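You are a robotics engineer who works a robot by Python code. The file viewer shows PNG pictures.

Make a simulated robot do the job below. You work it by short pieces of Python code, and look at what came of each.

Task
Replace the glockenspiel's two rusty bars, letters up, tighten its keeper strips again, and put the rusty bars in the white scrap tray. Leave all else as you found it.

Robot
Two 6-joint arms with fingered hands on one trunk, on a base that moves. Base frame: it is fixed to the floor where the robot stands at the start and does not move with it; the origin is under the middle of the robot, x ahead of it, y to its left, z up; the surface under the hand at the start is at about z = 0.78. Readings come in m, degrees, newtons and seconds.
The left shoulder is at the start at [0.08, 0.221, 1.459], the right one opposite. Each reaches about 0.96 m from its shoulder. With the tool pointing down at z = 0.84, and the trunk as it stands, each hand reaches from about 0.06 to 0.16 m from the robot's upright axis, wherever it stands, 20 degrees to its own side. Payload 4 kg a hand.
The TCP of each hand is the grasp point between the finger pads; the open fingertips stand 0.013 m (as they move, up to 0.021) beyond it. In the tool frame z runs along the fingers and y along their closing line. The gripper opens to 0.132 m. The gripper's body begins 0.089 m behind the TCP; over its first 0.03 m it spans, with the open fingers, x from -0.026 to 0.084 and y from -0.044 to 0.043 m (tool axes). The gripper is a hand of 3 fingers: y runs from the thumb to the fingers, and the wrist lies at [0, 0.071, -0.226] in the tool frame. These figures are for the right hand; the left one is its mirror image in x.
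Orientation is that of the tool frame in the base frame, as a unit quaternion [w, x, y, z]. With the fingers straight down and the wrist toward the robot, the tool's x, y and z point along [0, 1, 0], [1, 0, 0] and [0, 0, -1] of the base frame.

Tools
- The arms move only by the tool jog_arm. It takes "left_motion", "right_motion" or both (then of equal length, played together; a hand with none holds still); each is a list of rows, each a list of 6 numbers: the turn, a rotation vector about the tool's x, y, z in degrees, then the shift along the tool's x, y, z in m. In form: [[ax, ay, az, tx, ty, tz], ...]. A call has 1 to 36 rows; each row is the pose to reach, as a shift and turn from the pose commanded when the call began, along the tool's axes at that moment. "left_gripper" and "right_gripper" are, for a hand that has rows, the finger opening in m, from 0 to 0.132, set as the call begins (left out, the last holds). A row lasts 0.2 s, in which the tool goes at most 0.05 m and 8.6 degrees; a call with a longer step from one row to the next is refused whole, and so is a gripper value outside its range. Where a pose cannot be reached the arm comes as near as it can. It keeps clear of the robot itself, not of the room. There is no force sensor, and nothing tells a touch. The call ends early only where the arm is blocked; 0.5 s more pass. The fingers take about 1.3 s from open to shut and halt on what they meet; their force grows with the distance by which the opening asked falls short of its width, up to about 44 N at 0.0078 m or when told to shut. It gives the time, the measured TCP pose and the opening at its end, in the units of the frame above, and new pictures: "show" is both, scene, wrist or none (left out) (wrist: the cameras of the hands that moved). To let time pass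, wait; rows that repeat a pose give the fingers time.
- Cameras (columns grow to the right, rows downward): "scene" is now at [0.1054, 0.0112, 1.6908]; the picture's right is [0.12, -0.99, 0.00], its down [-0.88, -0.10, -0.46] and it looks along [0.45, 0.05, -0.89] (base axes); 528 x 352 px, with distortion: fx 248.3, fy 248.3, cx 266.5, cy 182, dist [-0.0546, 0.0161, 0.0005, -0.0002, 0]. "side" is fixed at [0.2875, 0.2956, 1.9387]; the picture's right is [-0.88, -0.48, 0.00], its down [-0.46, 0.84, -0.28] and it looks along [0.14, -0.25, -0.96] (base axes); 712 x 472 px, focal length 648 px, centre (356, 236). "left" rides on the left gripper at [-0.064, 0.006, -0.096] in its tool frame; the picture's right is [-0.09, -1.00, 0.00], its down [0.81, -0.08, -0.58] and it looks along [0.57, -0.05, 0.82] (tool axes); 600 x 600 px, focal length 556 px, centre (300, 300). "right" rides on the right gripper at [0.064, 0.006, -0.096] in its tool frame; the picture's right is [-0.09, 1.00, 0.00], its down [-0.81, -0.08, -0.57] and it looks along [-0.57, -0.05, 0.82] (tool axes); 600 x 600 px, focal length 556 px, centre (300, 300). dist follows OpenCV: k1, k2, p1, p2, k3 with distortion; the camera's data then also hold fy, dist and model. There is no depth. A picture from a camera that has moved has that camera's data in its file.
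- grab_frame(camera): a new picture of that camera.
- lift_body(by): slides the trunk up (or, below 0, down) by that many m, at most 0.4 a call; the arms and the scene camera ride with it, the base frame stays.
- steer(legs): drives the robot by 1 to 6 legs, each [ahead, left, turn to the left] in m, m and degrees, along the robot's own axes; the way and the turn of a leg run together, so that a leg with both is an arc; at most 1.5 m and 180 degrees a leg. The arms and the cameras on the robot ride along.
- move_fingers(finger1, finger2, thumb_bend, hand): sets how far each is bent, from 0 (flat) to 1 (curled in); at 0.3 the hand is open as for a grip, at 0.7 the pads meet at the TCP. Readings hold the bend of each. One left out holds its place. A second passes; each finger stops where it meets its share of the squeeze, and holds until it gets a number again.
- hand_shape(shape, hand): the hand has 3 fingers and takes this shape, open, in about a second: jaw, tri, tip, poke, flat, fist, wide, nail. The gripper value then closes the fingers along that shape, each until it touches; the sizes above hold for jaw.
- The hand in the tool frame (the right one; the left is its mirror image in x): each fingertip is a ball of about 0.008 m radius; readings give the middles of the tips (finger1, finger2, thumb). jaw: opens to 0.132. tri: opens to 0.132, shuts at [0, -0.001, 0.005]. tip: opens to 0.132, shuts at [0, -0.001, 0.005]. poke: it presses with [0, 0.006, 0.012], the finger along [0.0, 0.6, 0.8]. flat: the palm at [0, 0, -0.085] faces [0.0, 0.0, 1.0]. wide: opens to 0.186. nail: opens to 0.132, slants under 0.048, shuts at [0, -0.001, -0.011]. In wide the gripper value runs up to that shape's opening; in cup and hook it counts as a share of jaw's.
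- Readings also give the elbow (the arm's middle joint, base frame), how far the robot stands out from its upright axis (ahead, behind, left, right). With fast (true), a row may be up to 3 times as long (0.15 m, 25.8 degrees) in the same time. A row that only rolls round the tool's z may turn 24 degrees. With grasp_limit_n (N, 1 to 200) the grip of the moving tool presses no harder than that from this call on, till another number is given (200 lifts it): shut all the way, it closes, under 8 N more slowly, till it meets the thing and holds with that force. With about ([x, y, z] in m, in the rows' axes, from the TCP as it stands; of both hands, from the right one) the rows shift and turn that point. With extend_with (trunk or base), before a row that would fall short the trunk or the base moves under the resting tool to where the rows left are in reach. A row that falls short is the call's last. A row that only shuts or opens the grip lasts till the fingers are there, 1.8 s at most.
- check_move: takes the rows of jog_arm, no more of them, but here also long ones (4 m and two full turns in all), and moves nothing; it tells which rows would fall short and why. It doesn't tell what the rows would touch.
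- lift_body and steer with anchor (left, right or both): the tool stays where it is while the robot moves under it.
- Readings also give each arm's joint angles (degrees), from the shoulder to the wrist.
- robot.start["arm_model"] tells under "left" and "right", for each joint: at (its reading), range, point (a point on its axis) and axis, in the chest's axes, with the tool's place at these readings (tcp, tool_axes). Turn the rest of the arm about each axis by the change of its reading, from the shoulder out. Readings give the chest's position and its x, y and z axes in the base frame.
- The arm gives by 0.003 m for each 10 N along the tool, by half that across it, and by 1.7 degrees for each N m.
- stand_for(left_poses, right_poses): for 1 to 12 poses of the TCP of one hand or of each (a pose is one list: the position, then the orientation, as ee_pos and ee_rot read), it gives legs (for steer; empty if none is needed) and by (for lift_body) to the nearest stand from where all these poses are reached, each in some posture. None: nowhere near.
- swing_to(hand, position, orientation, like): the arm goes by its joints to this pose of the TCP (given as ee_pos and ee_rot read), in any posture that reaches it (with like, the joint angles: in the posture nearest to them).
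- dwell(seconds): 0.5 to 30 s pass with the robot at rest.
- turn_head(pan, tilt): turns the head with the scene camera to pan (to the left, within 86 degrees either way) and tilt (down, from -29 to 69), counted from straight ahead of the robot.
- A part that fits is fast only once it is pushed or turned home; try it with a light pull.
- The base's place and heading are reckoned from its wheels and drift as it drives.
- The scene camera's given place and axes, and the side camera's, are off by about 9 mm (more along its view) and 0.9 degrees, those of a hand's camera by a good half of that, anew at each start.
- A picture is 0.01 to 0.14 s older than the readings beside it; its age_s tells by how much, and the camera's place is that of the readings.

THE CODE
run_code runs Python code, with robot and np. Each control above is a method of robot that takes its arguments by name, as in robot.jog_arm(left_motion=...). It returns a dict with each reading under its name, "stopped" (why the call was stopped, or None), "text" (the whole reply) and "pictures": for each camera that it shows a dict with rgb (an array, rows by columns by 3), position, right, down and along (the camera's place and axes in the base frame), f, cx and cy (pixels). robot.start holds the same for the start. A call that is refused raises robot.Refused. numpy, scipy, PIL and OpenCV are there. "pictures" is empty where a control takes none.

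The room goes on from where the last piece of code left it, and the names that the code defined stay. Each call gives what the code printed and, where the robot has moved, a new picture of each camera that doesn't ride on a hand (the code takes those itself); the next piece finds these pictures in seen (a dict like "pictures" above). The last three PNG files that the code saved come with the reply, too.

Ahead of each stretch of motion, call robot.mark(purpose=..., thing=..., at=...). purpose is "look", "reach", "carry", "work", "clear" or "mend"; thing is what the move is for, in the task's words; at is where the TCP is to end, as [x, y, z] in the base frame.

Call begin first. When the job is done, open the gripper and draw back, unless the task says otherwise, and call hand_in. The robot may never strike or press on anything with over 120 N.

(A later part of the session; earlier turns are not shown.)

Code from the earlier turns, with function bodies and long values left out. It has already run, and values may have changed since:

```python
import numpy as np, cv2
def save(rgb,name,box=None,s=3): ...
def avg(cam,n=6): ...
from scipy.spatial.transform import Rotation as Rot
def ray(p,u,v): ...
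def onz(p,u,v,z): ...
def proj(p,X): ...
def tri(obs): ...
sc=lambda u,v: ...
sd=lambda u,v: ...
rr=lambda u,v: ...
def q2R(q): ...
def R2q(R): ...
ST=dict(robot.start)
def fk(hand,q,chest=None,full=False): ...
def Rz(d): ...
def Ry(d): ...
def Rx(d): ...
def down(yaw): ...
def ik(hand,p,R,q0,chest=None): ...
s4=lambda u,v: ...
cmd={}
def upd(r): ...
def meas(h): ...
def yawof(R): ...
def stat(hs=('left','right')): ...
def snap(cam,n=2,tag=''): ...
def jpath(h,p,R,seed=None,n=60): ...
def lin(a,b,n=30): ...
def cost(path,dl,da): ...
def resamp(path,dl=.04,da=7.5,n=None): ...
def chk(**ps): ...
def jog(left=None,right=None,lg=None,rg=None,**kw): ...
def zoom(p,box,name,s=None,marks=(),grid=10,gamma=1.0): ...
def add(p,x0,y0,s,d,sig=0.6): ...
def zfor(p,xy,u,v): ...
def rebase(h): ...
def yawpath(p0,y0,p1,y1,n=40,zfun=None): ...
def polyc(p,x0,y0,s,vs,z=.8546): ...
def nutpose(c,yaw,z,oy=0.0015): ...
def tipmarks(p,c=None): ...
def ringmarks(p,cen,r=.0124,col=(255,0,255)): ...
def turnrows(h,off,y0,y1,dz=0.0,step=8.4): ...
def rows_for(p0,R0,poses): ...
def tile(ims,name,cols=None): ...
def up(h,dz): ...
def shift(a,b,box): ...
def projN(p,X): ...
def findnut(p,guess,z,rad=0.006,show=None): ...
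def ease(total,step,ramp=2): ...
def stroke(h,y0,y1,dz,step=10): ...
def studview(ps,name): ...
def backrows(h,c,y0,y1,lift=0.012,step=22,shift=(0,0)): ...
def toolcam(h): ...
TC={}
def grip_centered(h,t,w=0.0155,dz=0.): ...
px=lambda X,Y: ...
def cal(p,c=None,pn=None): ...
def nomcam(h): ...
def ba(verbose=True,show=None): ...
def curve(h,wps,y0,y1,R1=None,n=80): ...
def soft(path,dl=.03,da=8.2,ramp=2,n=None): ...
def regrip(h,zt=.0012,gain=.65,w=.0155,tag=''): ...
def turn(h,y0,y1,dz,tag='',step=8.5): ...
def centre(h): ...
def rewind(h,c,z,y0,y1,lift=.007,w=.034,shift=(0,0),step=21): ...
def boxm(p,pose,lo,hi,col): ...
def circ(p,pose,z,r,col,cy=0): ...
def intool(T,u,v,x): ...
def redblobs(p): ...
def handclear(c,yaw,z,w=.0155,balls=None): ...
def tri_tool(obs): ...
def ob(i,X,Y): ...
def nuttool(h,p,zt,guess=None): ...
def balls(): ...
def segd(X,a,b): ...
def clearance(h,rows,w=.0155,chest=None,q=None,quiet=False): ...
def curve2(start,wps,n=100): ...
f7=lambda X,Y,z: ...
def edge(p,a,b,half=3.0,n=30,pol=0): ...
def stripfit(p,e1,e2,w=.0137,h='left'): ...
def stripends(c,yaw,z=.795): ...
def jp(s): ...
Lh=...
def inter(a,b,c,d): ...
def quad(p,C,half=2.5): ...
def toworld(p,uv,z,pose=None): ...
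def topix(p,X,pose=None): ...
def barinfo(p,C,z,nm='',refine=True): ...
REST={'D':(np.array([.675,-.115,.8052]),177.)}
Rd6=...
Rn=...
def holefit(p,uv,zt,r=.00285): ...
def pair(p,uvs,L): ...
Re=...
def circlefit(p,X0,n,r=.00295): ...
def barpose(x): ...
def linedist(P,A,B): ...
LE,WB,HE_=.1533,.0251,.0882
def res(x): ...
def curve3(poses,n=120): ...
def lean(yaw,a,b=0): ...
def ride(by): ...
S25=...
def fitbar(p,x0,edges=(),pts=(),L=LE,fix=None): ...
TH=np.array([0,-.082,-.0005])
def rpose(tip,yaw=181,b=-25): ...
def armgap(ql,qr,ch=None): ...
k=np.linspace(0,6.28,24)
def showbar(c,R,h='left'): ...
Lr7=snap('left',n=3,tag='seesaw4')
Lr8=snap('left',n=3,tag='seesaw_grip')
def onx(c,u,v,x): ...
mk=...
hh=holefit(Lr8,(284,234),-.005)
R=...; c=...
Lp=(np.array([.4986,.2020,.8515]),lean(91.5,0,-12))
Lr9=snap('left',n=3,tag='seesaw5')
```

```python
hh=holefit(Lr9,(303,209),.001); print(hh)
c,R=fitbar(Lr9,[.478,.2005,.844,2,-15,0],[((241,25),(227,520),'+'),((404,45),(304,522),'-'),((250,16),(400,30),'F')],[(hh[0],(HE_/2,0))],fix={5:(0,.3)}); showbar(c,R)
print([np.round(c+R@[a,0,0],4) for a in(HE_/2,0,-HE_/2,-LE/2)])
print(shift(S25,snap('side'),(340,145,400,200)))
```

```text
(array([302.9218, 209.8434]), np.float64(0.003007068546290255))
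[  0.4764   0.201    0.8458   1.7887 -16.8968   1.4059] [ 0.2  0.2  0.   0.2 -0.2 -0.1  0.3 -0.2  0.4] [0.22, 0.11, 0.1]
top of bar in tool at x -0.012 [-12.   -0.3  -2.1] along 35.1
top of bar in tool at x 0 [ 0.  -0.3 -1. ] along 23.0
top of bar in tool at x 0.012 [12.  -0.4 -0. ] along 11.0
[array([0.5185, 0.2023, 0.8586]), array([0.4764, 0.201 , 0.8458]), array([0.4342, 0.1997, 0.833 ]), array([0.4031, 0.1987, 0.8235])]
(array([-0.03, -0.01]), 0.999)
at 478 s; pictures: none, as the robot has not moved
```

```python
Rg=lean(91.8,0,-16.9); pg=c+R@[.003,0,0]-Rg[:,2]*.0043+Rg[:,1]*.0008; print(pg)
rows=soft(curve3([cmd['left'],((cmd['left'][0]+pg)/2+[0,0,.001],lean(91.65,0,-14.5)),(pg,Rg)]),dl=.008,da=3,ramp=1)
qs=clearance('left',rows,w=.035,quiet=True); print(armgap(qs[-1],np.array(ST['right_joint angles'])),len(rows))
r=chk(left=rows)
if 'every row' in r['text']:
    jog(left=rows,lg=.032); stat(('left',)); print(ST['left_fingertips'])
    Lr10=snap('left',n=3,tag='seesaw6')
    def refit(p,c,R,hole=1,segs=((.07,-.07),(.07,-.07))):
        f=lambda a,b:topix(p,c+R@[a,b,0]); E=[]
        for s,kd in((1,'+'),(-1,'-')):
            for a,b in(segs if isinstance(segs,list) else [segs[0]]):
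                A,B=f(a,s*WB/2),f(b,s*WB/2)
                if A[1]<8: A=A+(B-A)*(8-A[1])/(B[1]-A[1])
                if B[1]>592: B=B+(A-B)*(B[1]-592)/(B[1]-A[1])
                E.append((A,B,kd))
        uv=f(hole*HE_/2,0); zt=(p['cmd'][1].T@(c+R@[hole*HE_/2,0,0]-p['cmd'][0]))[2]; hh=holefit(p,uv,zt)
        e=Rot.from_matrix(R).as_euler('ZYX',degrees=True)
        return fitbar(p,np.r_[c,e],E,[(hh[0],(hole*HE_/2,0))],fix={5:(e[2],.3)})
    c2,R2=refit(Lr10,c,R); showbar(c2,R2)
    zoom(Lr10,(100,0,500,600),'a.png',s=2,grid=50,gamma=.7,marks=[tuple(topix(Lr10,c2+R2@[a,b,0])) for a in(-.07,-.044,0,.044,.06) for b in(-WB/2,0,WB/2)])
```

```text
[0.478  0.2018 0.8508]
worst mm 44.4 ('wrist', 0) ik err 0.0
(0.048, 'neck', 'neck') 4
every row is in reach
left fingertips at the last pose, as now bent (base frame): [[0.489, 0.229, 0.85], [0.466, 0.229, 0.843], [0.478, 0.176, 0.847]]
left p [0.4761 0.2034 0.8508] yaw 91.8 z [ 0.2907  0.0123 -0.9567] w 0.0326 bend [0.6, 0.6, 0.6] q [8.7, -7.4, 0.0, 109.5, 41.4, -90.6, 81.7]
    meas-cmd mm [-1.9  1.6 -0. ] deg [ 0.2 -0.  -0. ]
t 479.6 chest [0.0006, 0.0001, 1.409] base [0.0001, -0.0014, -0.0]
[[-0.0116, 0.0237, 0.0048], [0.0123, 0.0236, 0.0055], [0.0002, -0.0263, 0.0046]]
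[  0.476    0.201    0.846    1.5987 -17.0951   1.2837] [ 0.1  0.  -0.  -0.  -0.  -0.  -0. ] [0.16, 0.09]
top of bar in tool at x -0.012 [-12.   -0.9   3.9] along 15.3
top of bar in tool at x 0 [ 0.  -0.8  4. ] along 3.3
top of bar in tool at x 0.012 [12.  -0.8  4. ] along -8.7
at 480 s; pictures: scene, side, a.png
```

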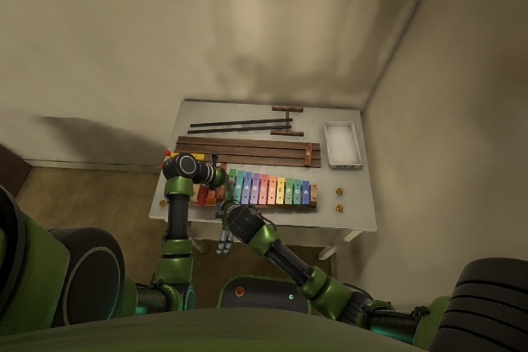

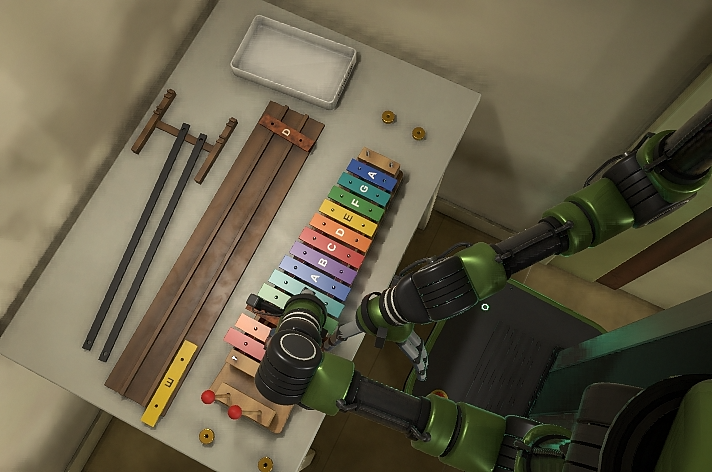

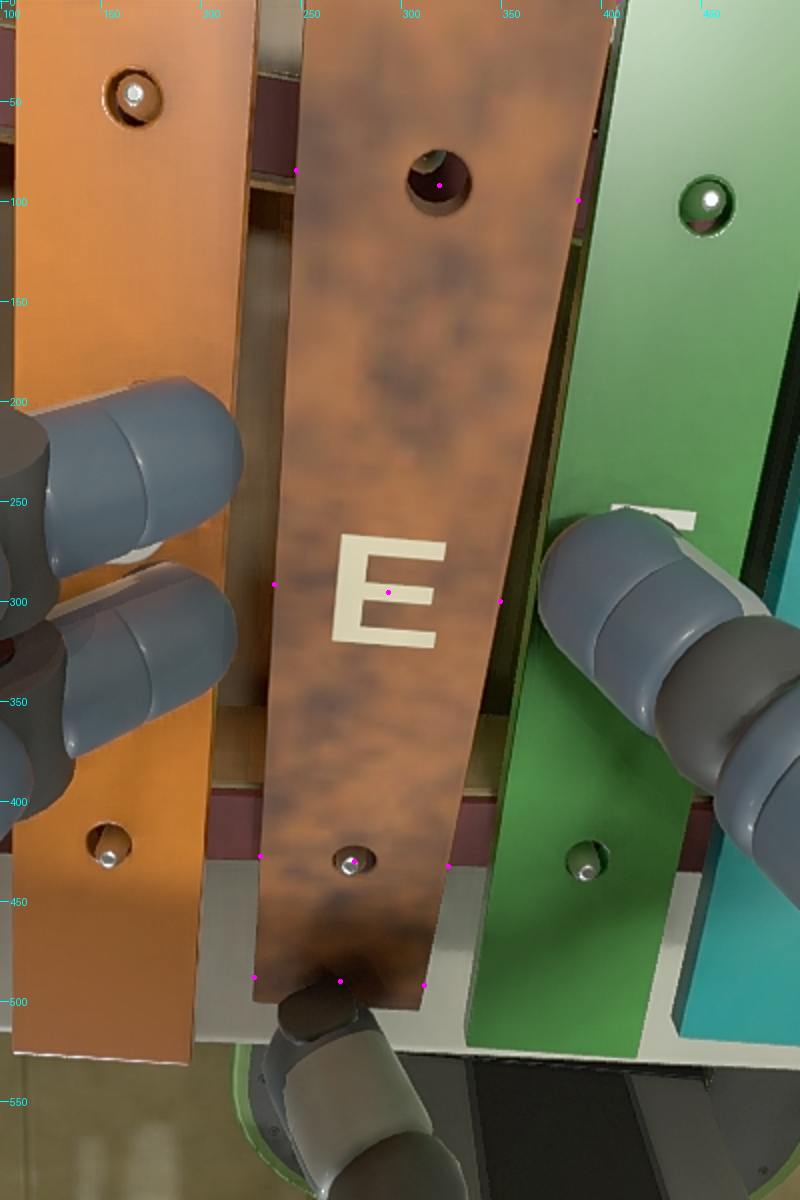

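```python
jog(left=[cmd['left']]*5,lg=.021,grasp_limit_n=7); stat(('left',)); print(ST['left_fingertips'])
Lr11=snap('left',n=3,tag='seesaw_grip2')
SEG=[(.07,.024),(-.022,-.068)]
c3,R3=refit(Lr11,c2,R2,segs=SEG); showbar(c3,R3)
zoom(Lr11,(100,0,500,600),'a.png',s=2,grid=50,gamma=.7,marks=[tuple(topix(Lr11,c3+R3@[a,b,0])) for a in(-.07,-.044,0,.044,.06) for b in(-WB/2,0,WB/2)])
```

```text
left p [0.4762 0.2032 0.8507] yaw 91.8 z [ 0.2906  0.0143 -0.9567] w 0.0235 bend [0.63, 0.64, 0.63] q [8.6, -7.4, 0.0, 109.4, 41.4, -90.6, 81.7]
    meas-cmd mm [-1.8  1.4 -0.1] deg [ 0.3 -0.  -0. ]
t 481.3 chest [0.0005, 0.0, 1.409] base [0.0001, -0.0014, -0.0]
[[-0.012, 0.0198, 0.0053], [0.0114, 0.0189, 0.0046], [0.0005, -0.0185, 0.0047]]
[  0.4761   0.2014   0.8464   1.6919 -18.4169  -2.7045] [ 2.2  0.3 -1.   0.1  0.  -0.2 -2.5  2.5  0.2 -1.4 -1.2] [0.09, 0.18, 0.99, 0.16]
top of bar in tool at x -0.012 [-12.   -0.4   3.2] along 15.1
top of bar in tool at x 0 [ 0.  -0.4  3.6] along 3.1
top of bar in tool at x 0.012 [12.  -0.4  3.9] along -8.9
at 481 s; pictures: scene, side, a.png
```

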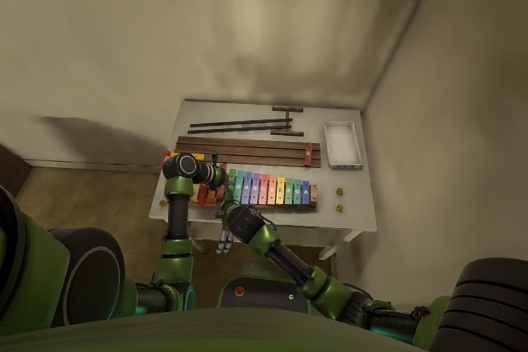

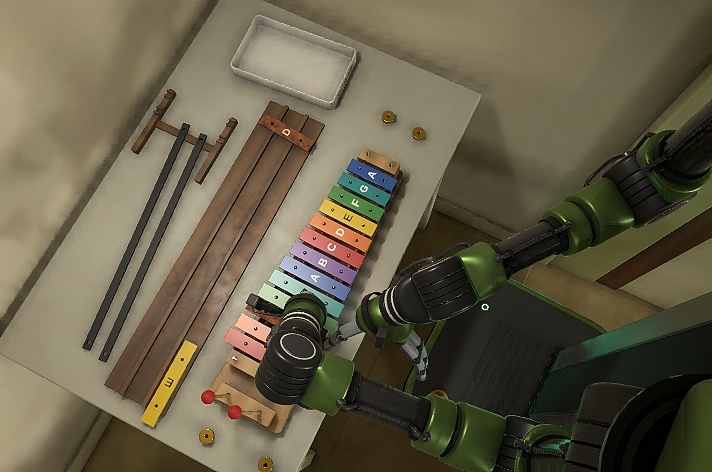

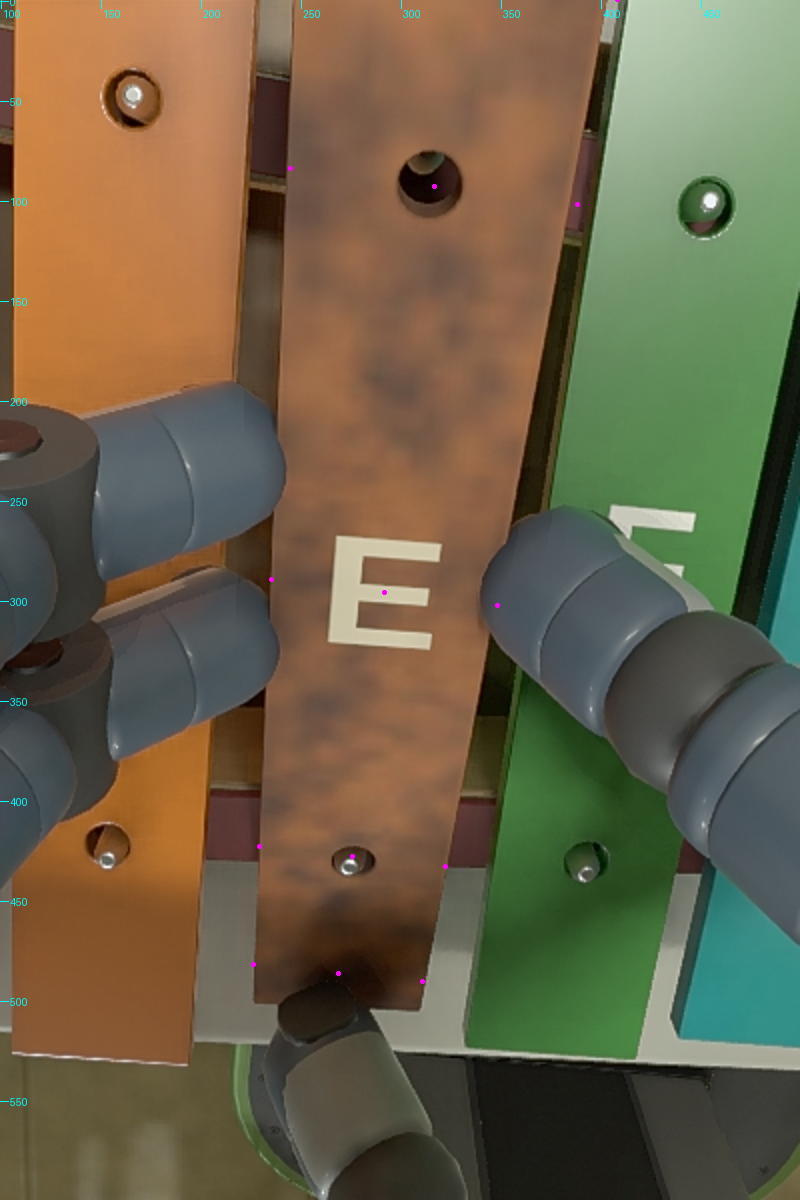

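```python
for nm,p,uvs in(('Rd6',Rd6,((150,246),(178,243),(351,230),(388,227),(225,425),(255,425),(380,425),(408,425))),('Rn',Rn,((200,185),(229,183),(371,169),(401,166)))):
    print(nm,[np.round(toworld(p,uv,.7966)[:2],4).tolist() for uv in uvs])
pL,RL=cmd['left']; H0=c2+R2@[-HE_/2,0,-.0025]; ay=RL[:,1]
def about(P0,ang,d):
    Q=Rot.from_rotvec(ay*np.radians(ang)).as_matrix(); return (P0+Q@(pL-P0)+np.array(d),Q@RL)
rowsL=[about(H0,a,(0,0,h)) for h,a in((.001,1.5),(.003,4.5),(.005,7.5),(.008,10.5),(.012,13.5),(.019,16),(.027,16.9),(.033,16.9))]
print(np.round(rowsL[-1][0],4),np.round(rowsL[-1][1][:,2],3))
r0=cmd['right']; OBS=(np.array([.495,-.225,1.038]),down(160))
rowsR=soft(curve3([r0,(r0[0]+[-.012,-.004,.012],r0[1]),(np.array([.315,.13,.89]),lean(192,0,-22)),(np.array([.41,-.06,.98]),lean(175,0,-8)),OBS]),dl=.035,ramp=3)
rowsL=[cmd['left']]*4+rowsL; print(len(rowsL),len(rowsR),[np.round(p+R@TH,3).tolist() for p,R in rowsR[:5]])
rowsL+=[rowsL[-1]]*(len(rowsR)-len(rowsL))
clearance('left',rowsL,w=.021,quiet=True)
r=chk(left=rowsL,right=rowsR)
if 'every row' in r['text']:
    robot.mark(purpose='carry',thing='rusty E bar (right hand draws back)',at=[.672,-.035,.806])
    jog(left=rowsL,right=rowsR,lg=.020,grasp_limit_n=11); stat(); print(ST['left_fingertips'])
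    Lr12=snap('left',n=3,tag='rustE_upL'); zoom(Lr12,(0,0,600,600),'a.png',s=2,grid=50,gamma=.7)
```

```text
Rd6 [[0.7068, -0.1278], [0.7006, -0.1276], [0.6631, -0.1254], [0.6553, -0.125], [0.7031, -0.0701], [0.6949, -0.069], [0.6608, -0.064], [0.6531, -0.0629]]
Rn [[0.6952, 0.1263], [0.6876, 0.1261], [0.6508, 0.1241], [0.6432, 0.1237]]
[0.4819 0.202  0.8703] [-0. -0. -1.]
12 18 [[0.393, 0.199, 0.835], [0.389, 0.192, 0.849], [0.391, 0.174, 0.868], [0.395, 0.147, 0.891], [0.404, 0.115, 0.908]]
worst mm 44.9 ('wrist', 6) ik err 0.0
every row is in reach
left fingertips at the last pose, as now bent (base frame): [[0.492, 0.222, 0.865], [0.468, 0.222, 0.865], [0.481, 0.184, 0.866]]
right fingertips at the last pose, as now bent (base frame): [[0.415, -0.208, 1.036], [0.424, -0.185, 1.036], [0.573, -0.252, 1.037]]
left p [0.4815 0.2029 0.8709] yaw 91.7 z [ 0.0019  0.004  -1.    ] w 0.0238 bend [0.64, 0.64, 0.63] q [7.4, 3.5, 0.0, 103.0, 41.5, -106.0, 96.4]
    meas-cmd mm [-0.4  0.9  0.6] deg [ 0.2 -0.1 -0.1]
right p [ 0.4968 -0.2251  1.0398] yaw 160.0 z [-0.0061 -0.0018 -1.    ] w 0.1402 bend [0.24, 0.24, 0.26] q [-3.5, 7.6, 0.0, 129.1, -15.1, -98.9, -164.1]
    meas-cmd mm [ 1.8 -0.1  1.8] deg [-0.1  0.3  0. ]
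t 486.1 chest [0.0019, -0.0, 1.4097] base [0.0001, -0.0014, -0.0]
[[-0.012, 0.0198, 0.0053], [0.0114, 0.0189, 0.0046], [-0.0002, -0.0192, 0.0029]]
at 486 s; pictures: scene, side, a.png
```

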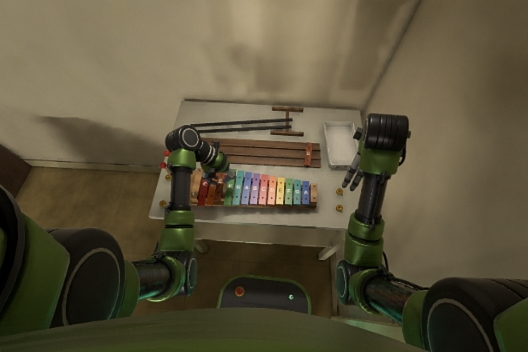

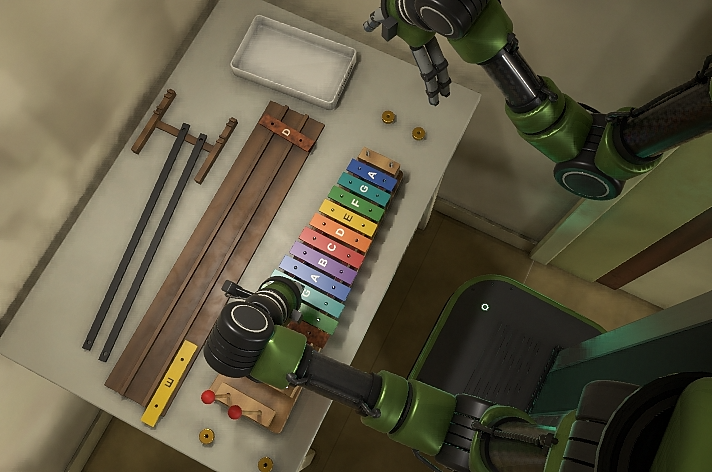

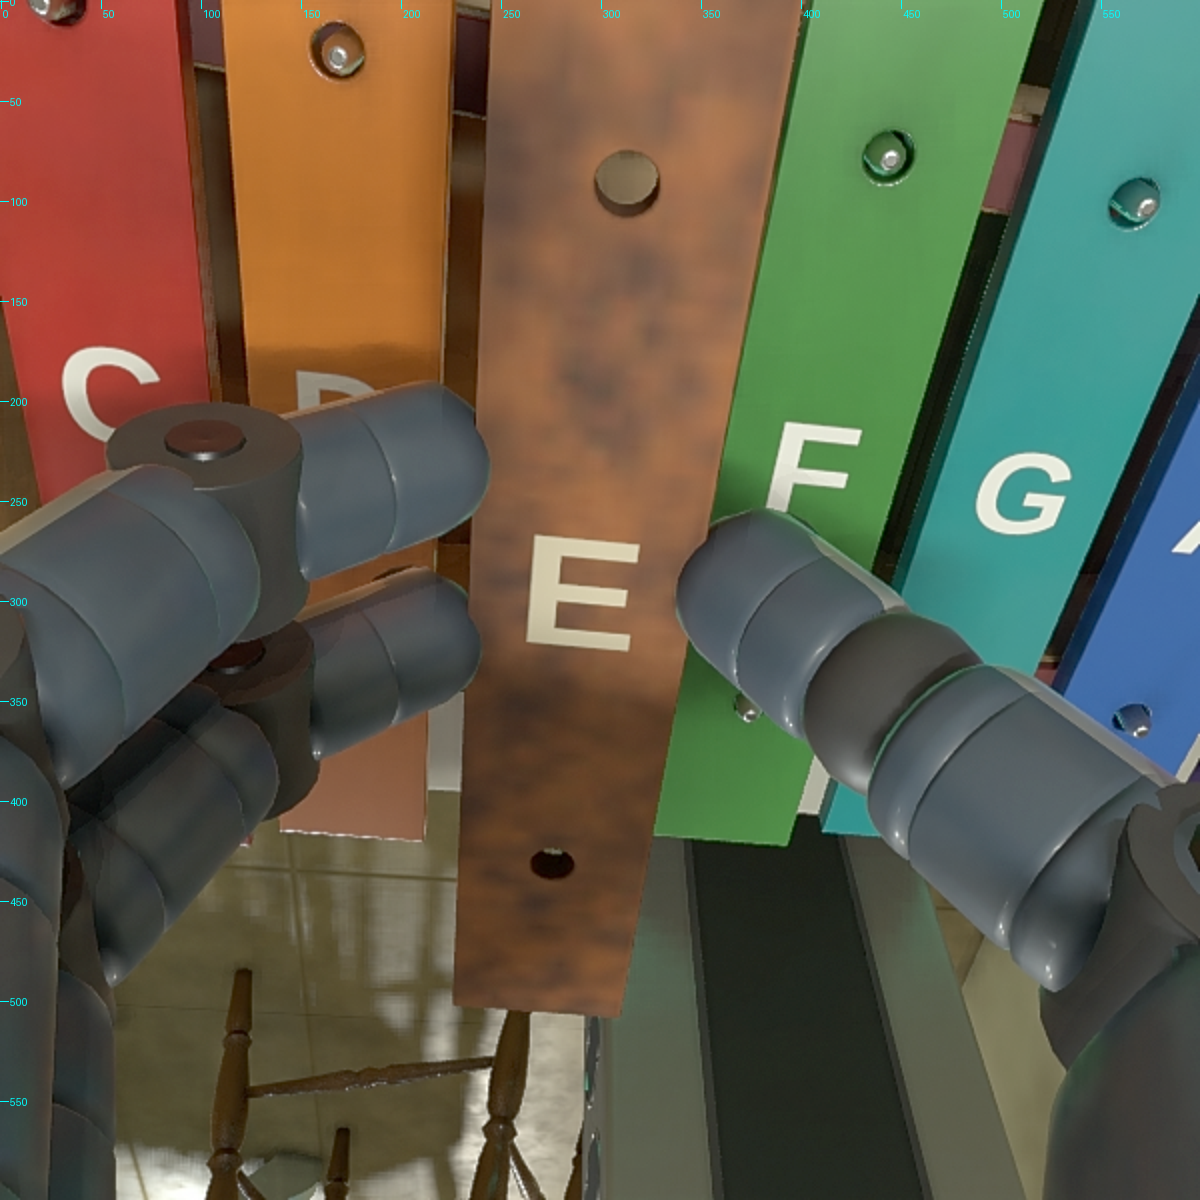

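```python
for yy,yw in((-.035,92.8),(-.02,92.8),(-.035,100),(-.01,92.8)):
    q,e=ik('left',np.array([.677,yy,.806]),down(yw),np.array([-18,42,0,33,42,-67,93.])); print(yy,yw,np.round(q),round(e,2))
g=np.array([.6765,-.02,.8061]); yw=92.8
path=curve2([*cmd['left'][0],91.8],[(.54,.14,.872,92),(.625,.04,.862,92.5),(.672,-.016,.832,yw),(g[0],g[1],.819,yw)])
rows=soft(path,dl=.028,ramp=3)+[(g+[0,0,d],down(yw)) for d in(.007,.003,.001,0)]
r=chk(left=rows)
```

```text
-0.035 92.8 [-17.  53.   0.  12.  46. -57.  87.] 0.68
-0.02 92.8 [-16.  53.   0.  12.  45. -58.  86.] 0.42
-0.035 100 [-17.  53.   0.  12.  45. -53.  93.] 0.18
-0.01 92.8 [-15.  53.   0.  12.  45. -59.  85.] 0.26
every row is in reach
left fingertips at the last pose, as now bent (base frame): [[0.686, 0.001, 0.801], [0.662, 0.0, 0.801], [0.676, -0.038, 0.802]]
at 486 s; pictures: scene, side
```

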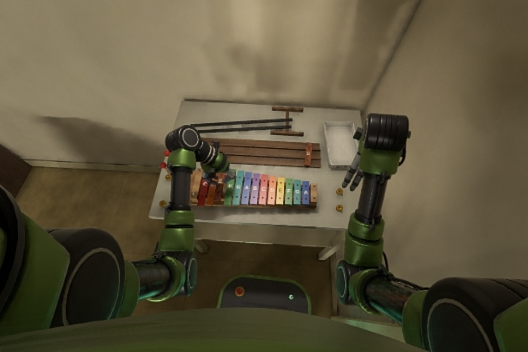

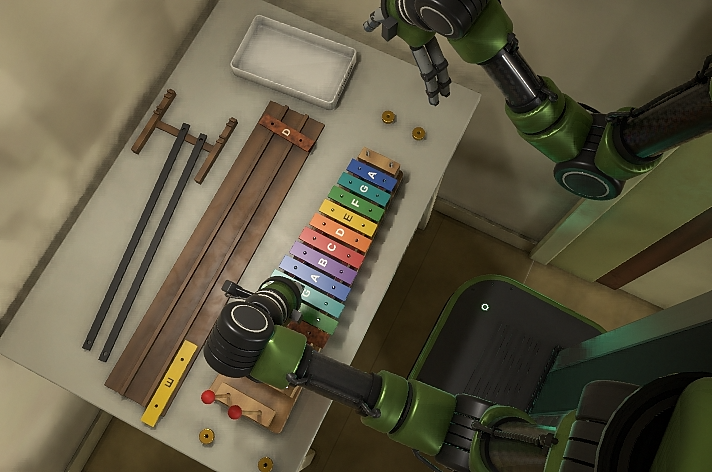

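```python
g=np.array([.6752,.003,.8061]); yw=92.8; REST['E']=(g,yw)
path=curve2([*cmd['left'][0],91.8],[(.54,.145,.872,92),(.625,.055,.862,92.5),(.671,.007,.832,yw),(g[0],g[1],.819,yw)])
rows=soft(path,dl=.028,ramp=3)+[(g+[0,0,d],down(yw)) for d in(.007,.003,.001,0)]
r=chk(left=rows)
if 'every row' in r['text']:
    robot.mark(purpose='carry',thing='rusty E bar',at=g.tolist())
    jog(left=rows); stat(); print(ST['left_fingertips'])
    Lr13=snap('left',n=2,tag='rustE_rest'); zoom(Lr13,(0,0,600,600),'a.png',s=2,grid=50,gamma=.7)
```

```text
every row is in reach
left fingertips at the last pose, as now bent (base frame): [[0.685, 0.024, 0.801], [0.661, 0.023, 0.801], [0.675, -0.015, 0.803]]
left p [0.6743 0.0041 0.805 ] yaw 92.5 z [ 0.0019  0.006  -1.    ] w 0.0228 bend [0.64, 0.64, 0.63] q [-14.0, 44.2, 0.0, 29.3, 41.8, -66.6, 91.6]
    meas-cmd mm [-0.9  1.1 -1.1] deg [ 0.3 -0.1 -0.3]
right p [ 0.4963 -0.2249  1.0389] yaw 160.0 z [-0.0061 -0.0018 -1.    ] w 0.1402 bend [0.24, 0.24, 0.26] q [-3.5, 7.3, 0.0, 129.4, -15.1, -98.9, -164.1]
    meas-cmd mm [1.3 0.1 0.9] deg [-0.1  0.3  0. ]
t 489.9 chest [0.0029, -0.0005, 1.4092] base [0.0001, -0.0014, -0.0]
[[-0.0124, 0.0176, 0.0042], [0.0119, 0.0181, 0.0049], [0.0, -0.0194, 0.0037]]
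at 490 s; pictures: scene, side, a.png
```

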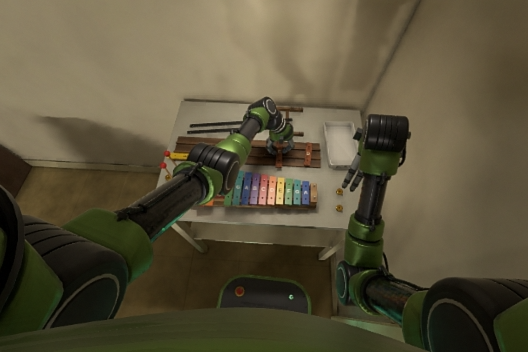

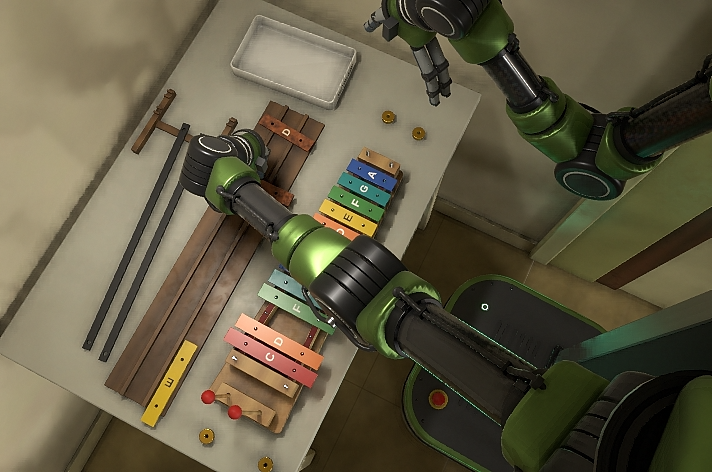

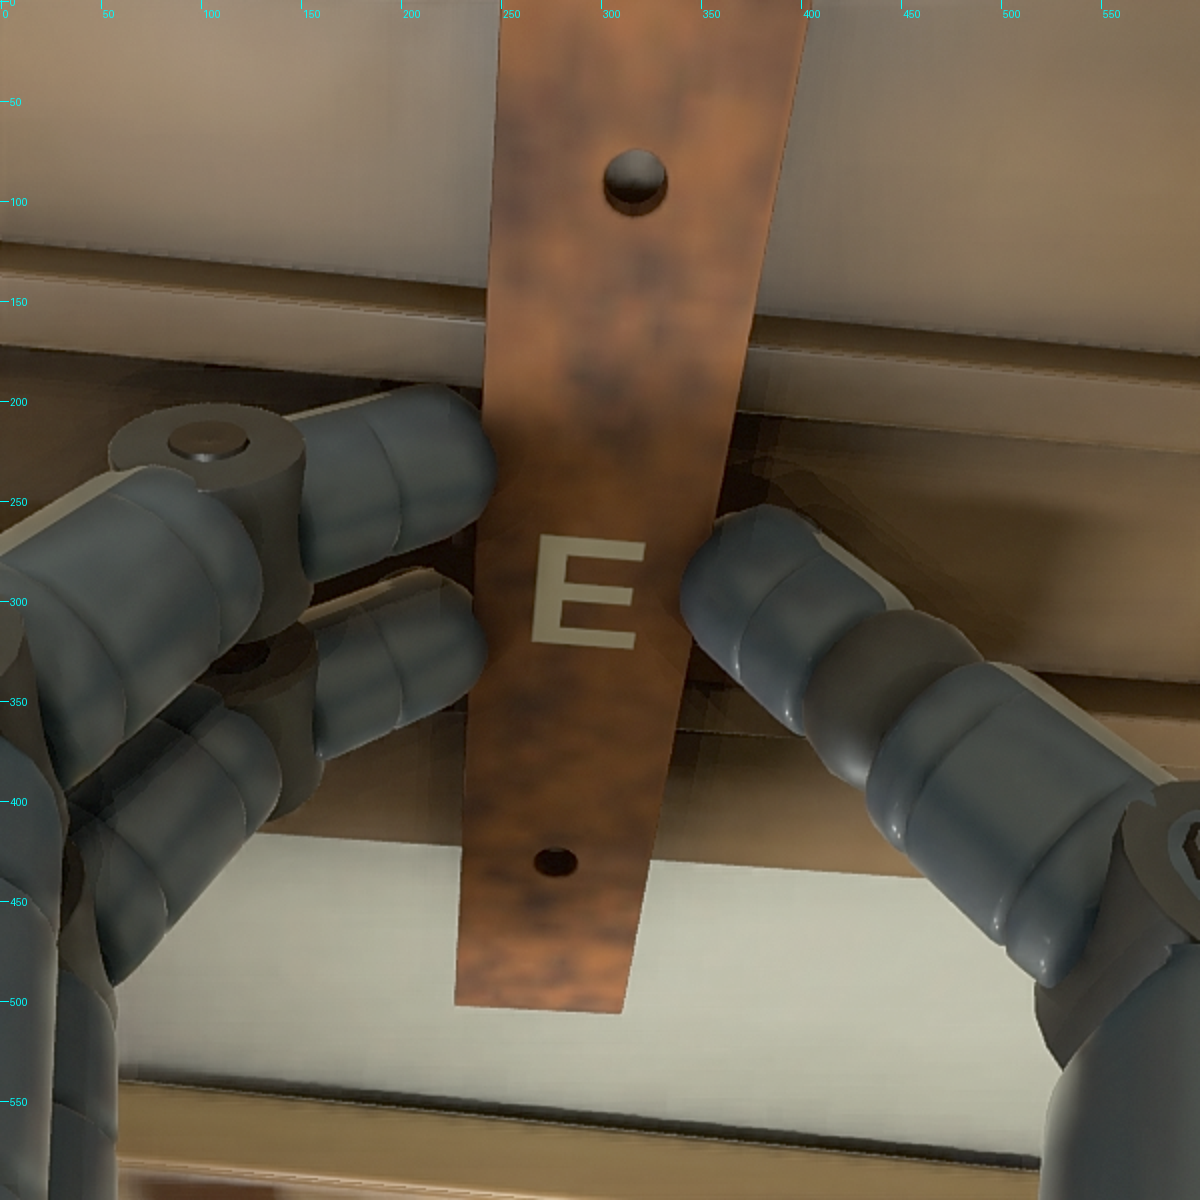

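```python
for nm,uv,z in(('far-out',(99.5,167),.793),('far-in',(492,239),.793),('near-in',(473,295),.793),('rib1 end far',(160,149),.7966),('rib1 end near',(160,171),.7966),('rib2 end',(167,15),.7966),('board near edge',(560,315),.788),('rib1 near',(590,247),.7966),('table edge',(70,100),.781),('table edge2',(73,500),.781)):
    print(nm,np.round(toworld(Lh,uv,z),4))
zoom(Lh,(60,0,600,330),'a.png',s=3,grid=20,gamma=.7)
for nm,uv,z in(('far-in',(407,557),.793),('near-in',(463.5,553),.793),('hole',(433.5,594),.793)): print('Rn',nm,np.round(toworld(Rn,uv,z),4))
for nm,uv,z in(('near-in',(18.5,422),.793),('h1',(21,472.5),.793),('h2',(85,573),.793),('board corner',(123,572),.788),('rib end',(60.5,591),.7966)): print('Re',nm,np.round(toworld(Re,uv,z),4))
TL=np.array([0,-.025,.0045])
def lpose(tip,yaw=93,a=-15): R=lean(yaw,a,0); return (np.array(tip)-R@TL,R)
for ch in(1.46,1.48,1.50):
  for a in(-15,-22):
    for y in(.29,.35):
        print(ch,a,y,end=' '); q=clearance('left',[lpose((.617,y,.798),93,a)],w=.033,chest=[.003,0,ch],q=np.array([15,30,0,50,40,-80,70.]),quiet=True); print('    ',np.round(q[0]))
```

```text
far-out [0.6238 0.4587 0.793 ]
far-in [0.6313 0.3093 0.793 ]
near-in [0.6064 0.3069 0.793 ]
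rib1 end far [0.6366 0.4375 0.7966]
rib1 end near [0.6288 0.4366 0.7966]
rib2 end [0.6788 0.4404 0.7966]
board near edge [0.6038 0.2644 0.788 ]
rib1 near [0.6382 0.273  0.7966]
table edge [0.6418 0.474  0.781 ]
table edge2 [0.4303 0.4638 0.781 ]
Rn far-in [0.6296 0.3109 0.793 ]
Rn near-in [0.6045 0.3088 0.793 ]
Rn hole [0.6148 0.3441 0.793 ]
Re near-in [0.6072 0.31   0.793 ]
Re h1 [0.6184 0.3434 0.793 ]
Re h2 [0.6141 0.4313 0.793 ]
Re board corner [0.5963 0.4406 0.788 ]
Re rib end [0.6304 0.4426 0.7966]
1.46 -15 0.29 worst mm 46.7 ('fore', 0) ik err 0.0
     [ 11.  30.   0.  47.  25. -82.  77.]
1.46 -15 0.35 worst mm 36.5 ('fore', 0) ik err 0.0
     [ 17.  34.   0.  40.  25. -82.  71.]
1.46 -22 0.29 worst mm 62.9 ('fore', 0) ik err 0.0
     [  8.  29.   0.  49.  18. -81.  82.]
1.46 -22 0.35 worst mm 40.1 ('fore', 0) ik err 0.0
     [ 14.  32.   0.  44.  18. -80.  75.]
1.48 -15 0.29 worst mm 52.7 ('fore', 0) ik err 0.0
     [ 11.  32.   0.  40.  26. -77.  75.]
1.48 -15 0.35 worst mm 45.8 ('fore', 0) ik err 0.0
     [ 17.  38.   0.  31.  25. -76.  68.]
1.48 -22 0.29 worst mm 68.0 ('fore', 0) ik err 0.0
     [  8.  31.   0.  42.  19. -76.  80.]
1.48 -22 0.35 worst mm 47.5 ('fore', 0) ik err 0.0
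     [ 14.  35.   0.  36.  18. -75.  74.]
1.5 -15 0.29 worst mm 59.7 ('fore', 0) ik err 0.0
     [ 11.  36.   0.  29.  26. -71.  72.]
1.5 -15 0.35 worst mm 54.3 ('wrist', 0) ik err 0.22
     [ 17.  45.   0.  12.  27. -66.  63.]
1.5 -22 0.29 worst mm 73.8 ('fore', 0) ik err 0.0
     [  8.  34.   0.  33.  19. -70.  78.]
1.5 -22 0.35 worst mm 57.0 ('fore', 0) ik err 0.0
     [ 14.  40.   0.  23.  19. -68.  71.]
at 490 s; pictures: a.png
```

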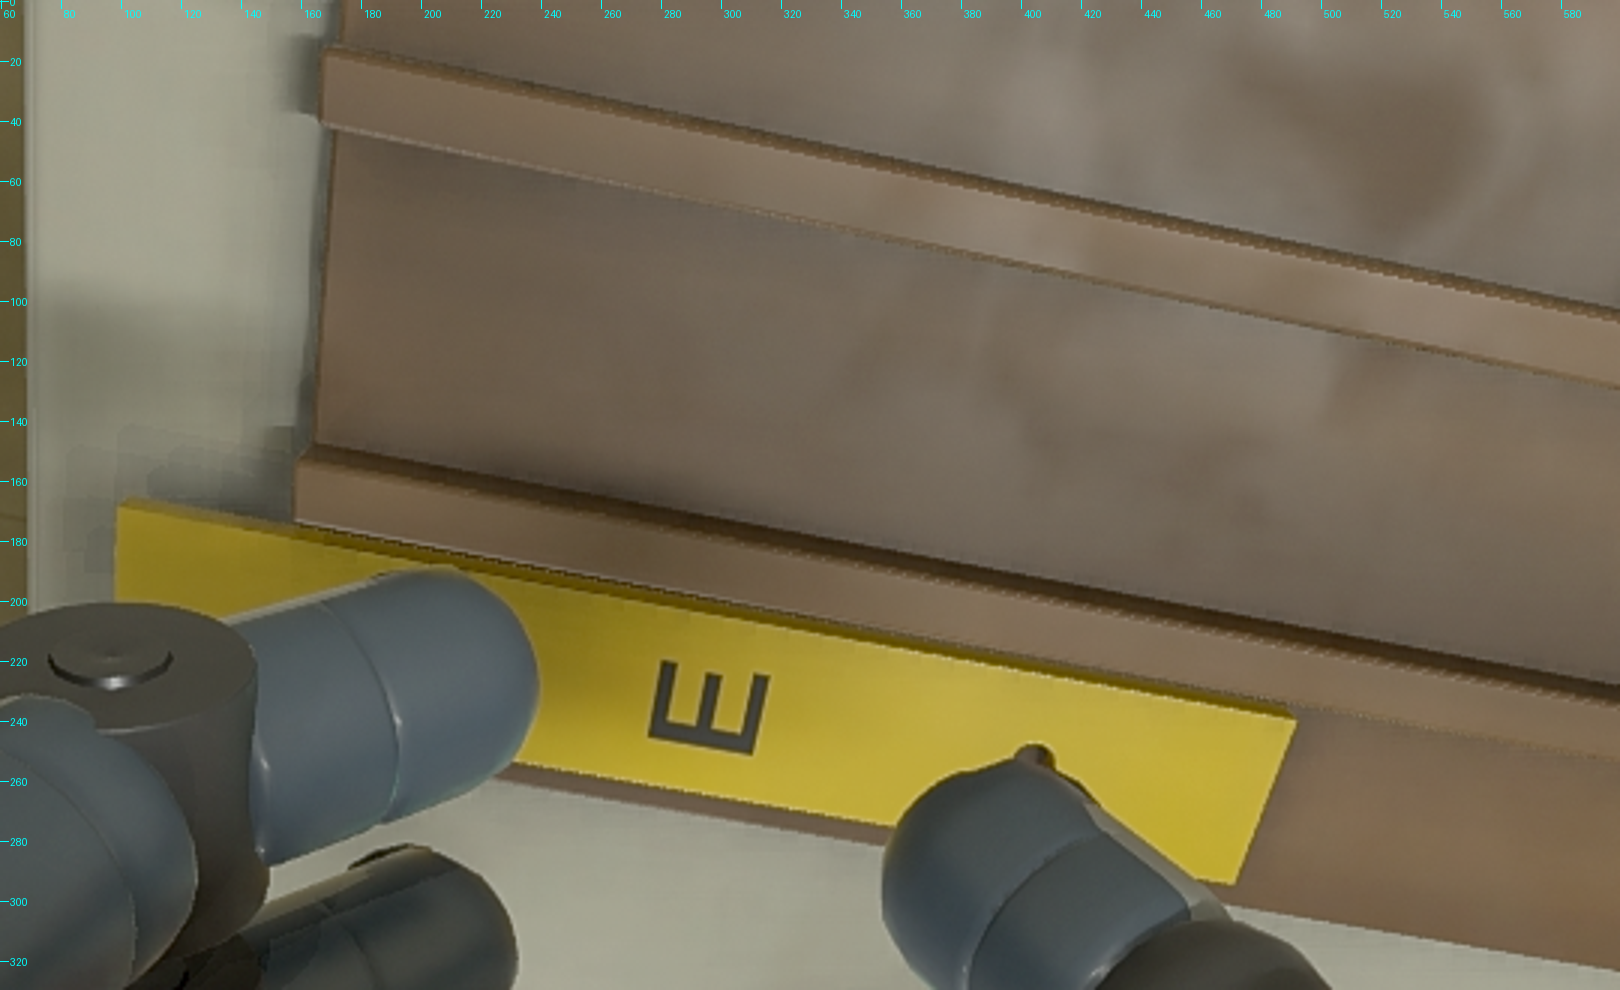

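```python
robot.mark(purpose='clear',thing='rusty E bar',at=(cmd['left'][0]+[0,0,.07]).tolist())
jog(left=[cmd['left']]*2,lg=.033)
Lr14=snap('left',tag='rustE_released')
ride(.07)
gP=lpose((.620,.288,.812))
rows=soft(curve3([cmd['left'],(np.array([.645,.16,.868]),lean(93,-7,0)),(gP[0]+[.004,-.03,.022],lean(93,-13,0)),gP]),dl=.032,ramp=3)
clearance('left',rows,w=.033,quiet=True); r=chk(left=rows)
if 'every row' in r['text']:
    robot.mark(purpose='reach',thing='new E bar: thumb behind its inner end',at=lpose((.620,.292,.798))[0].tolist())
    jog(left=rows); stat(); print(ST['left_fingertips'],balls())
    Lp0=snap('left',n=3,tag='push_hover'); zoom(Lp0,(0,0,600,600),'a.png',s=2,grid=50,gamma=.7)
```

```text
worst mm 61.3 ('fore', 13) ik err 0.0
every row is in reach
left fingertips at the last pose, as now bent (base frame): [[0.628, 0.338, 0.825], [0.604, 0.338, 0.825], [0.619, 0.29, 0.813]]
left p [0.6171 0.3131 0.8245] yaw 92.9 z [-0.0106  0.2615 -0.9651] w 0.034 bend [0.6, 0.6, 0.6] q [10.8, 29.3, 0.0, 48.6, 24.8, -82.2, 77.7]
    meas-cmd mm [-1.7  2.1  1.7] deg [ 0.2 -0.1 -0.1]
right p [ 0.4971 -0.2232  1.109 ] yaw 160.0 z [-0.0061 -0.0018 -1.    ] w 0.1402 bend [0.24, 0.24, 0.26] q [-3.5, 7.4, 0.0, 129.4, -15.1, -99.0, -164.1]
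    meas-cmd mm [2.1 1.8 1. ] deg [-0.1  0.3  0. ]
t 495.9 chest [0.0026, -0.0006, 1.48] base [0.0001, -0.0014, -0.0]
[[-0.0116, 0.024, 0.0055], [0.0115, 0.0244, 0.0052], [0.0006, -0.0246, 0.0041]] [(208.0, 397.0), (234.4, 411.8)]
at 496 s; pictures: scene, side, a.png
```

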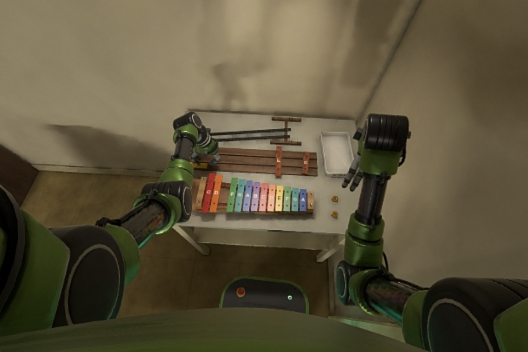

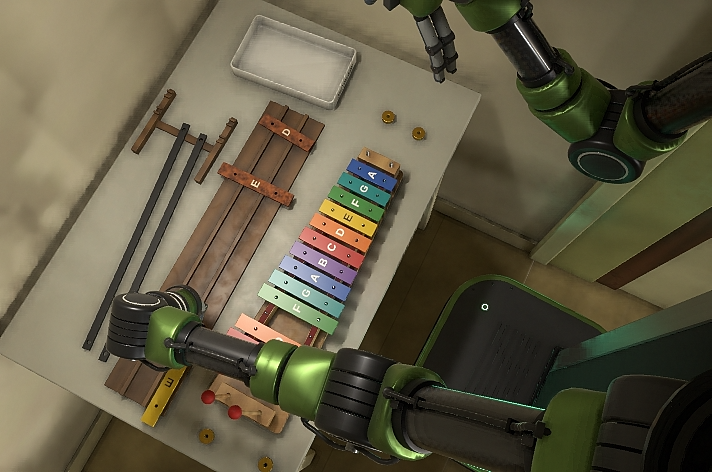

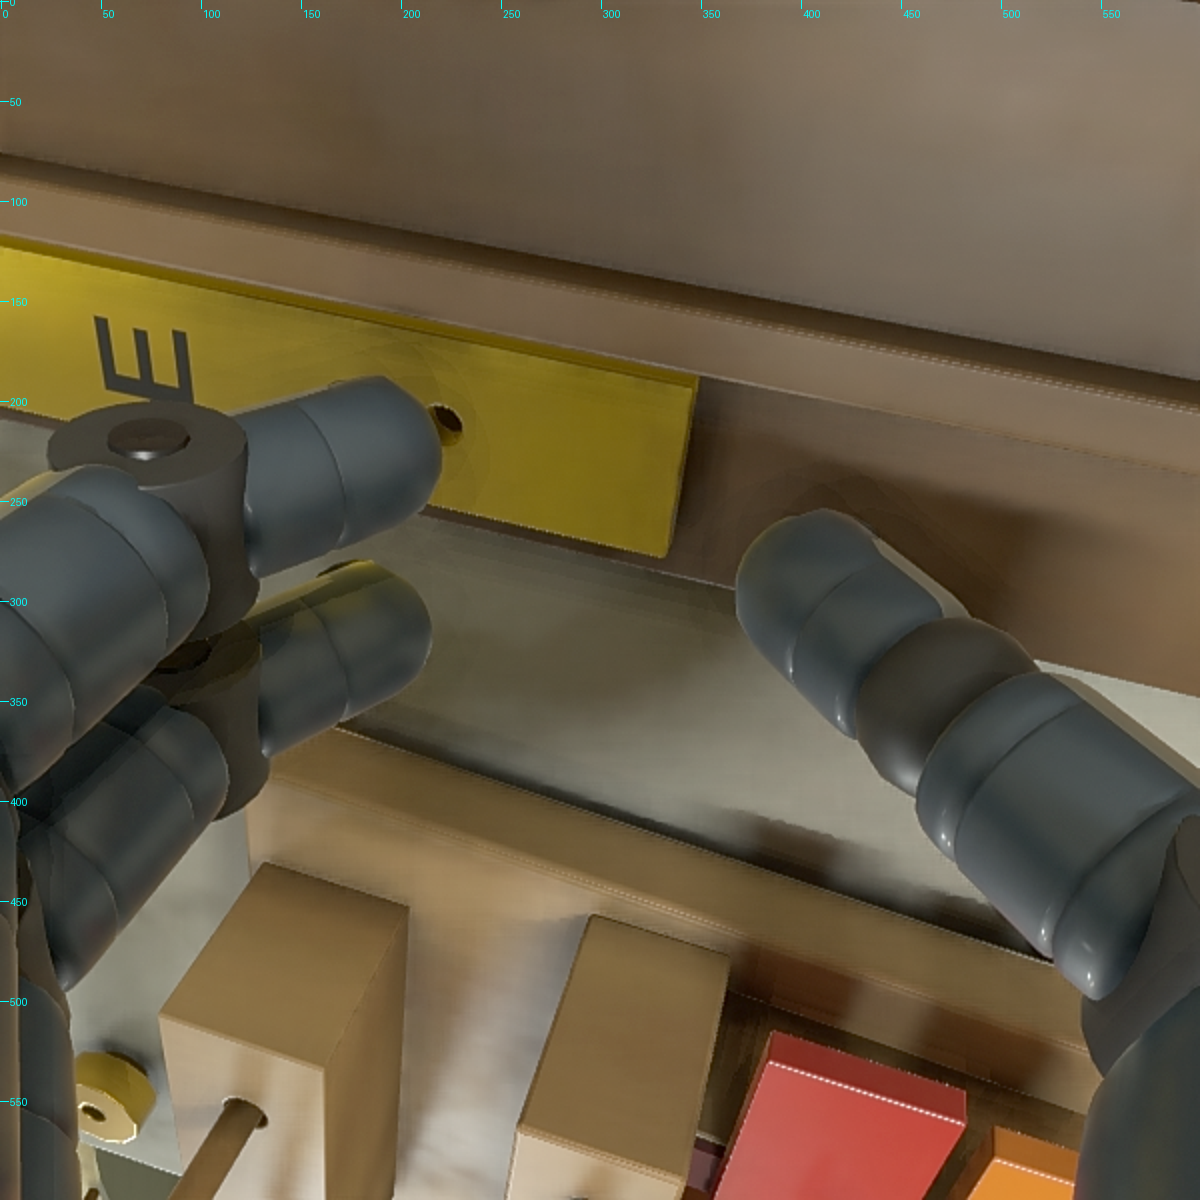

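```python
cN,RN_=fitbar(Lp0,[.615,.385,.792,93,0,0],[((5,124),(340,193.5),'-'),((220,254.5),(328,277),'+'),((345.5,200),(333,272),'N')],[((222,211.5),(-HE_/2,0)),((72,180),(0,0))],fix={4:(0,5),5:(0,5)})
print([np.round(cN+RN_@[a,0,0],4) for a in(-LE/2,0,LE/2)])
zb=cN[2]-.005
print('board edge',np.round(toworld(Lp0,(350,290),zb),4),'rib near',np.round(toworld(Lp0,(450,208),zb+.0086),4))
S27=snap('side',n=3); zoom(S27,(100,340,200,440),'a.png',s=8,grid=10,gamma=.8)
```

```text
[ 0.6135  0.383   0.7914 93.0505 -0.0131 -0.0153] [-1.   1.1  0.5  0.2  0.4  0.7  0.1  0.2 -0.8  0.5 -0.1 -0.1] [0.12, 0.08, 1.03]
[array([0.6175, 0.3065, 0.7914]), array([0.6135, 0.383 , 0.7914]), array([0.6094, 0.4596, 0.7914])]
board edge [0.5998 0.3008 0.7864] rib near [0.6346 0.2828 0.795 ]
at 496 s; pictures: a.png
```

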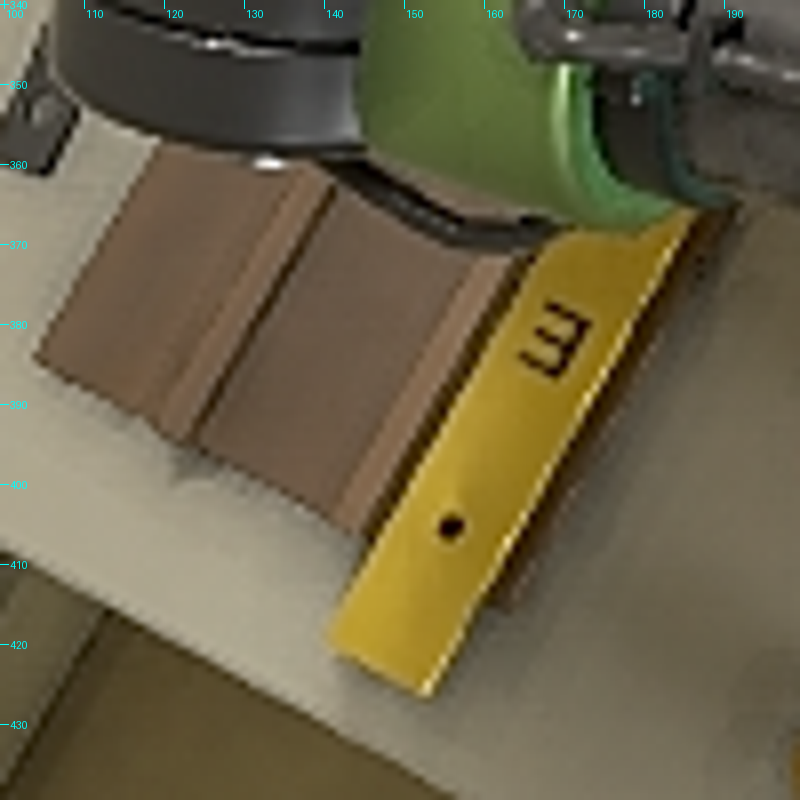

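```python
uE=np.array([np.cos(np.radians(93.05)),np.sin(np.radians(93.05)),0])
s=cal(S27)
def overhang(S,hole):
    s=cal(S); e=edge(S,(107,385.5),(139,403),half=2); bA=onz(s,*e[0],.787); bB=onz(s,*e[1],.787); h=onz(s,*hole,.792)
    return np.round([(bA-h)@uE,(bB-h)@uE],4)
print('outer hole inside board end',overhang(S27,(155.8,405.2)))
t0=np.array([.6185,.2925,.7966])
pts=[t0+uE*a+[0,0,dz] for a,dz in((-.003,.010),(-.001,.004),(0,.001),(.003,0),(.008,0),(.016,0),(.025,0),(.034,0),(.041,0),(.045,0))]
rows=[lpose(p) for p in pts]
clearance('left',rows,w=.033,quiet=True); r=chk(left=rows)
if 'every row' in r['text']:
    robot.mark(purpose='work',thing='new E bar: slide it out over the end of the board',at=lpose(t0+uE*.053)[0].tolist())
    jog(left=rows); stat(('left',)); print(ST['left_fingertips'],balls())
    Lp1=snap('left',n=3,tag='push1'); zoom(Lp1,(0,0,600,600),'a.png',s=1,grid=50,gamma=.7)
    S28=snap('side',n=3); zoom(S28,(90,360,190,460),'b.png',s=8,grid=10,gamma=.8)
```

```text
outer hole inside board end [0.0111 0.0113]
worst mm 43.3 ('fore', 9) ik err 0.0
every row is in reach
left fingertips at the last pose, as now bent (base frame): [[0.625, 0.388, 0.81], [0.601, 0.388, 0.81], [0.615, 0.34, 0.798]]
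left p [0.6134 0.3622 0.8091] yaw 92.8 z [-0.0121  0.2557 -0.9667] w 0.034 bend [0.6, 0.6, 0.6] q [16.0, 33.4, 0.0, 39.0, 24.9, -79.4, 70.7]
    meas-cmd mm [-1.5  1.8  1.7] deg [-0.2 -0.  -0.2]
t 498.3 chest [0.003, 0.0005, 1.4794] base [0.0001, -0.0014, -0.0]
[[-0.0116, 0.024, 0.0055], [0.0115, 0.0244, 0.0052], [-0.0001, -0.026, 0.0038]] []
at 498 s; pictures: scene, side, a.png, b.png
```

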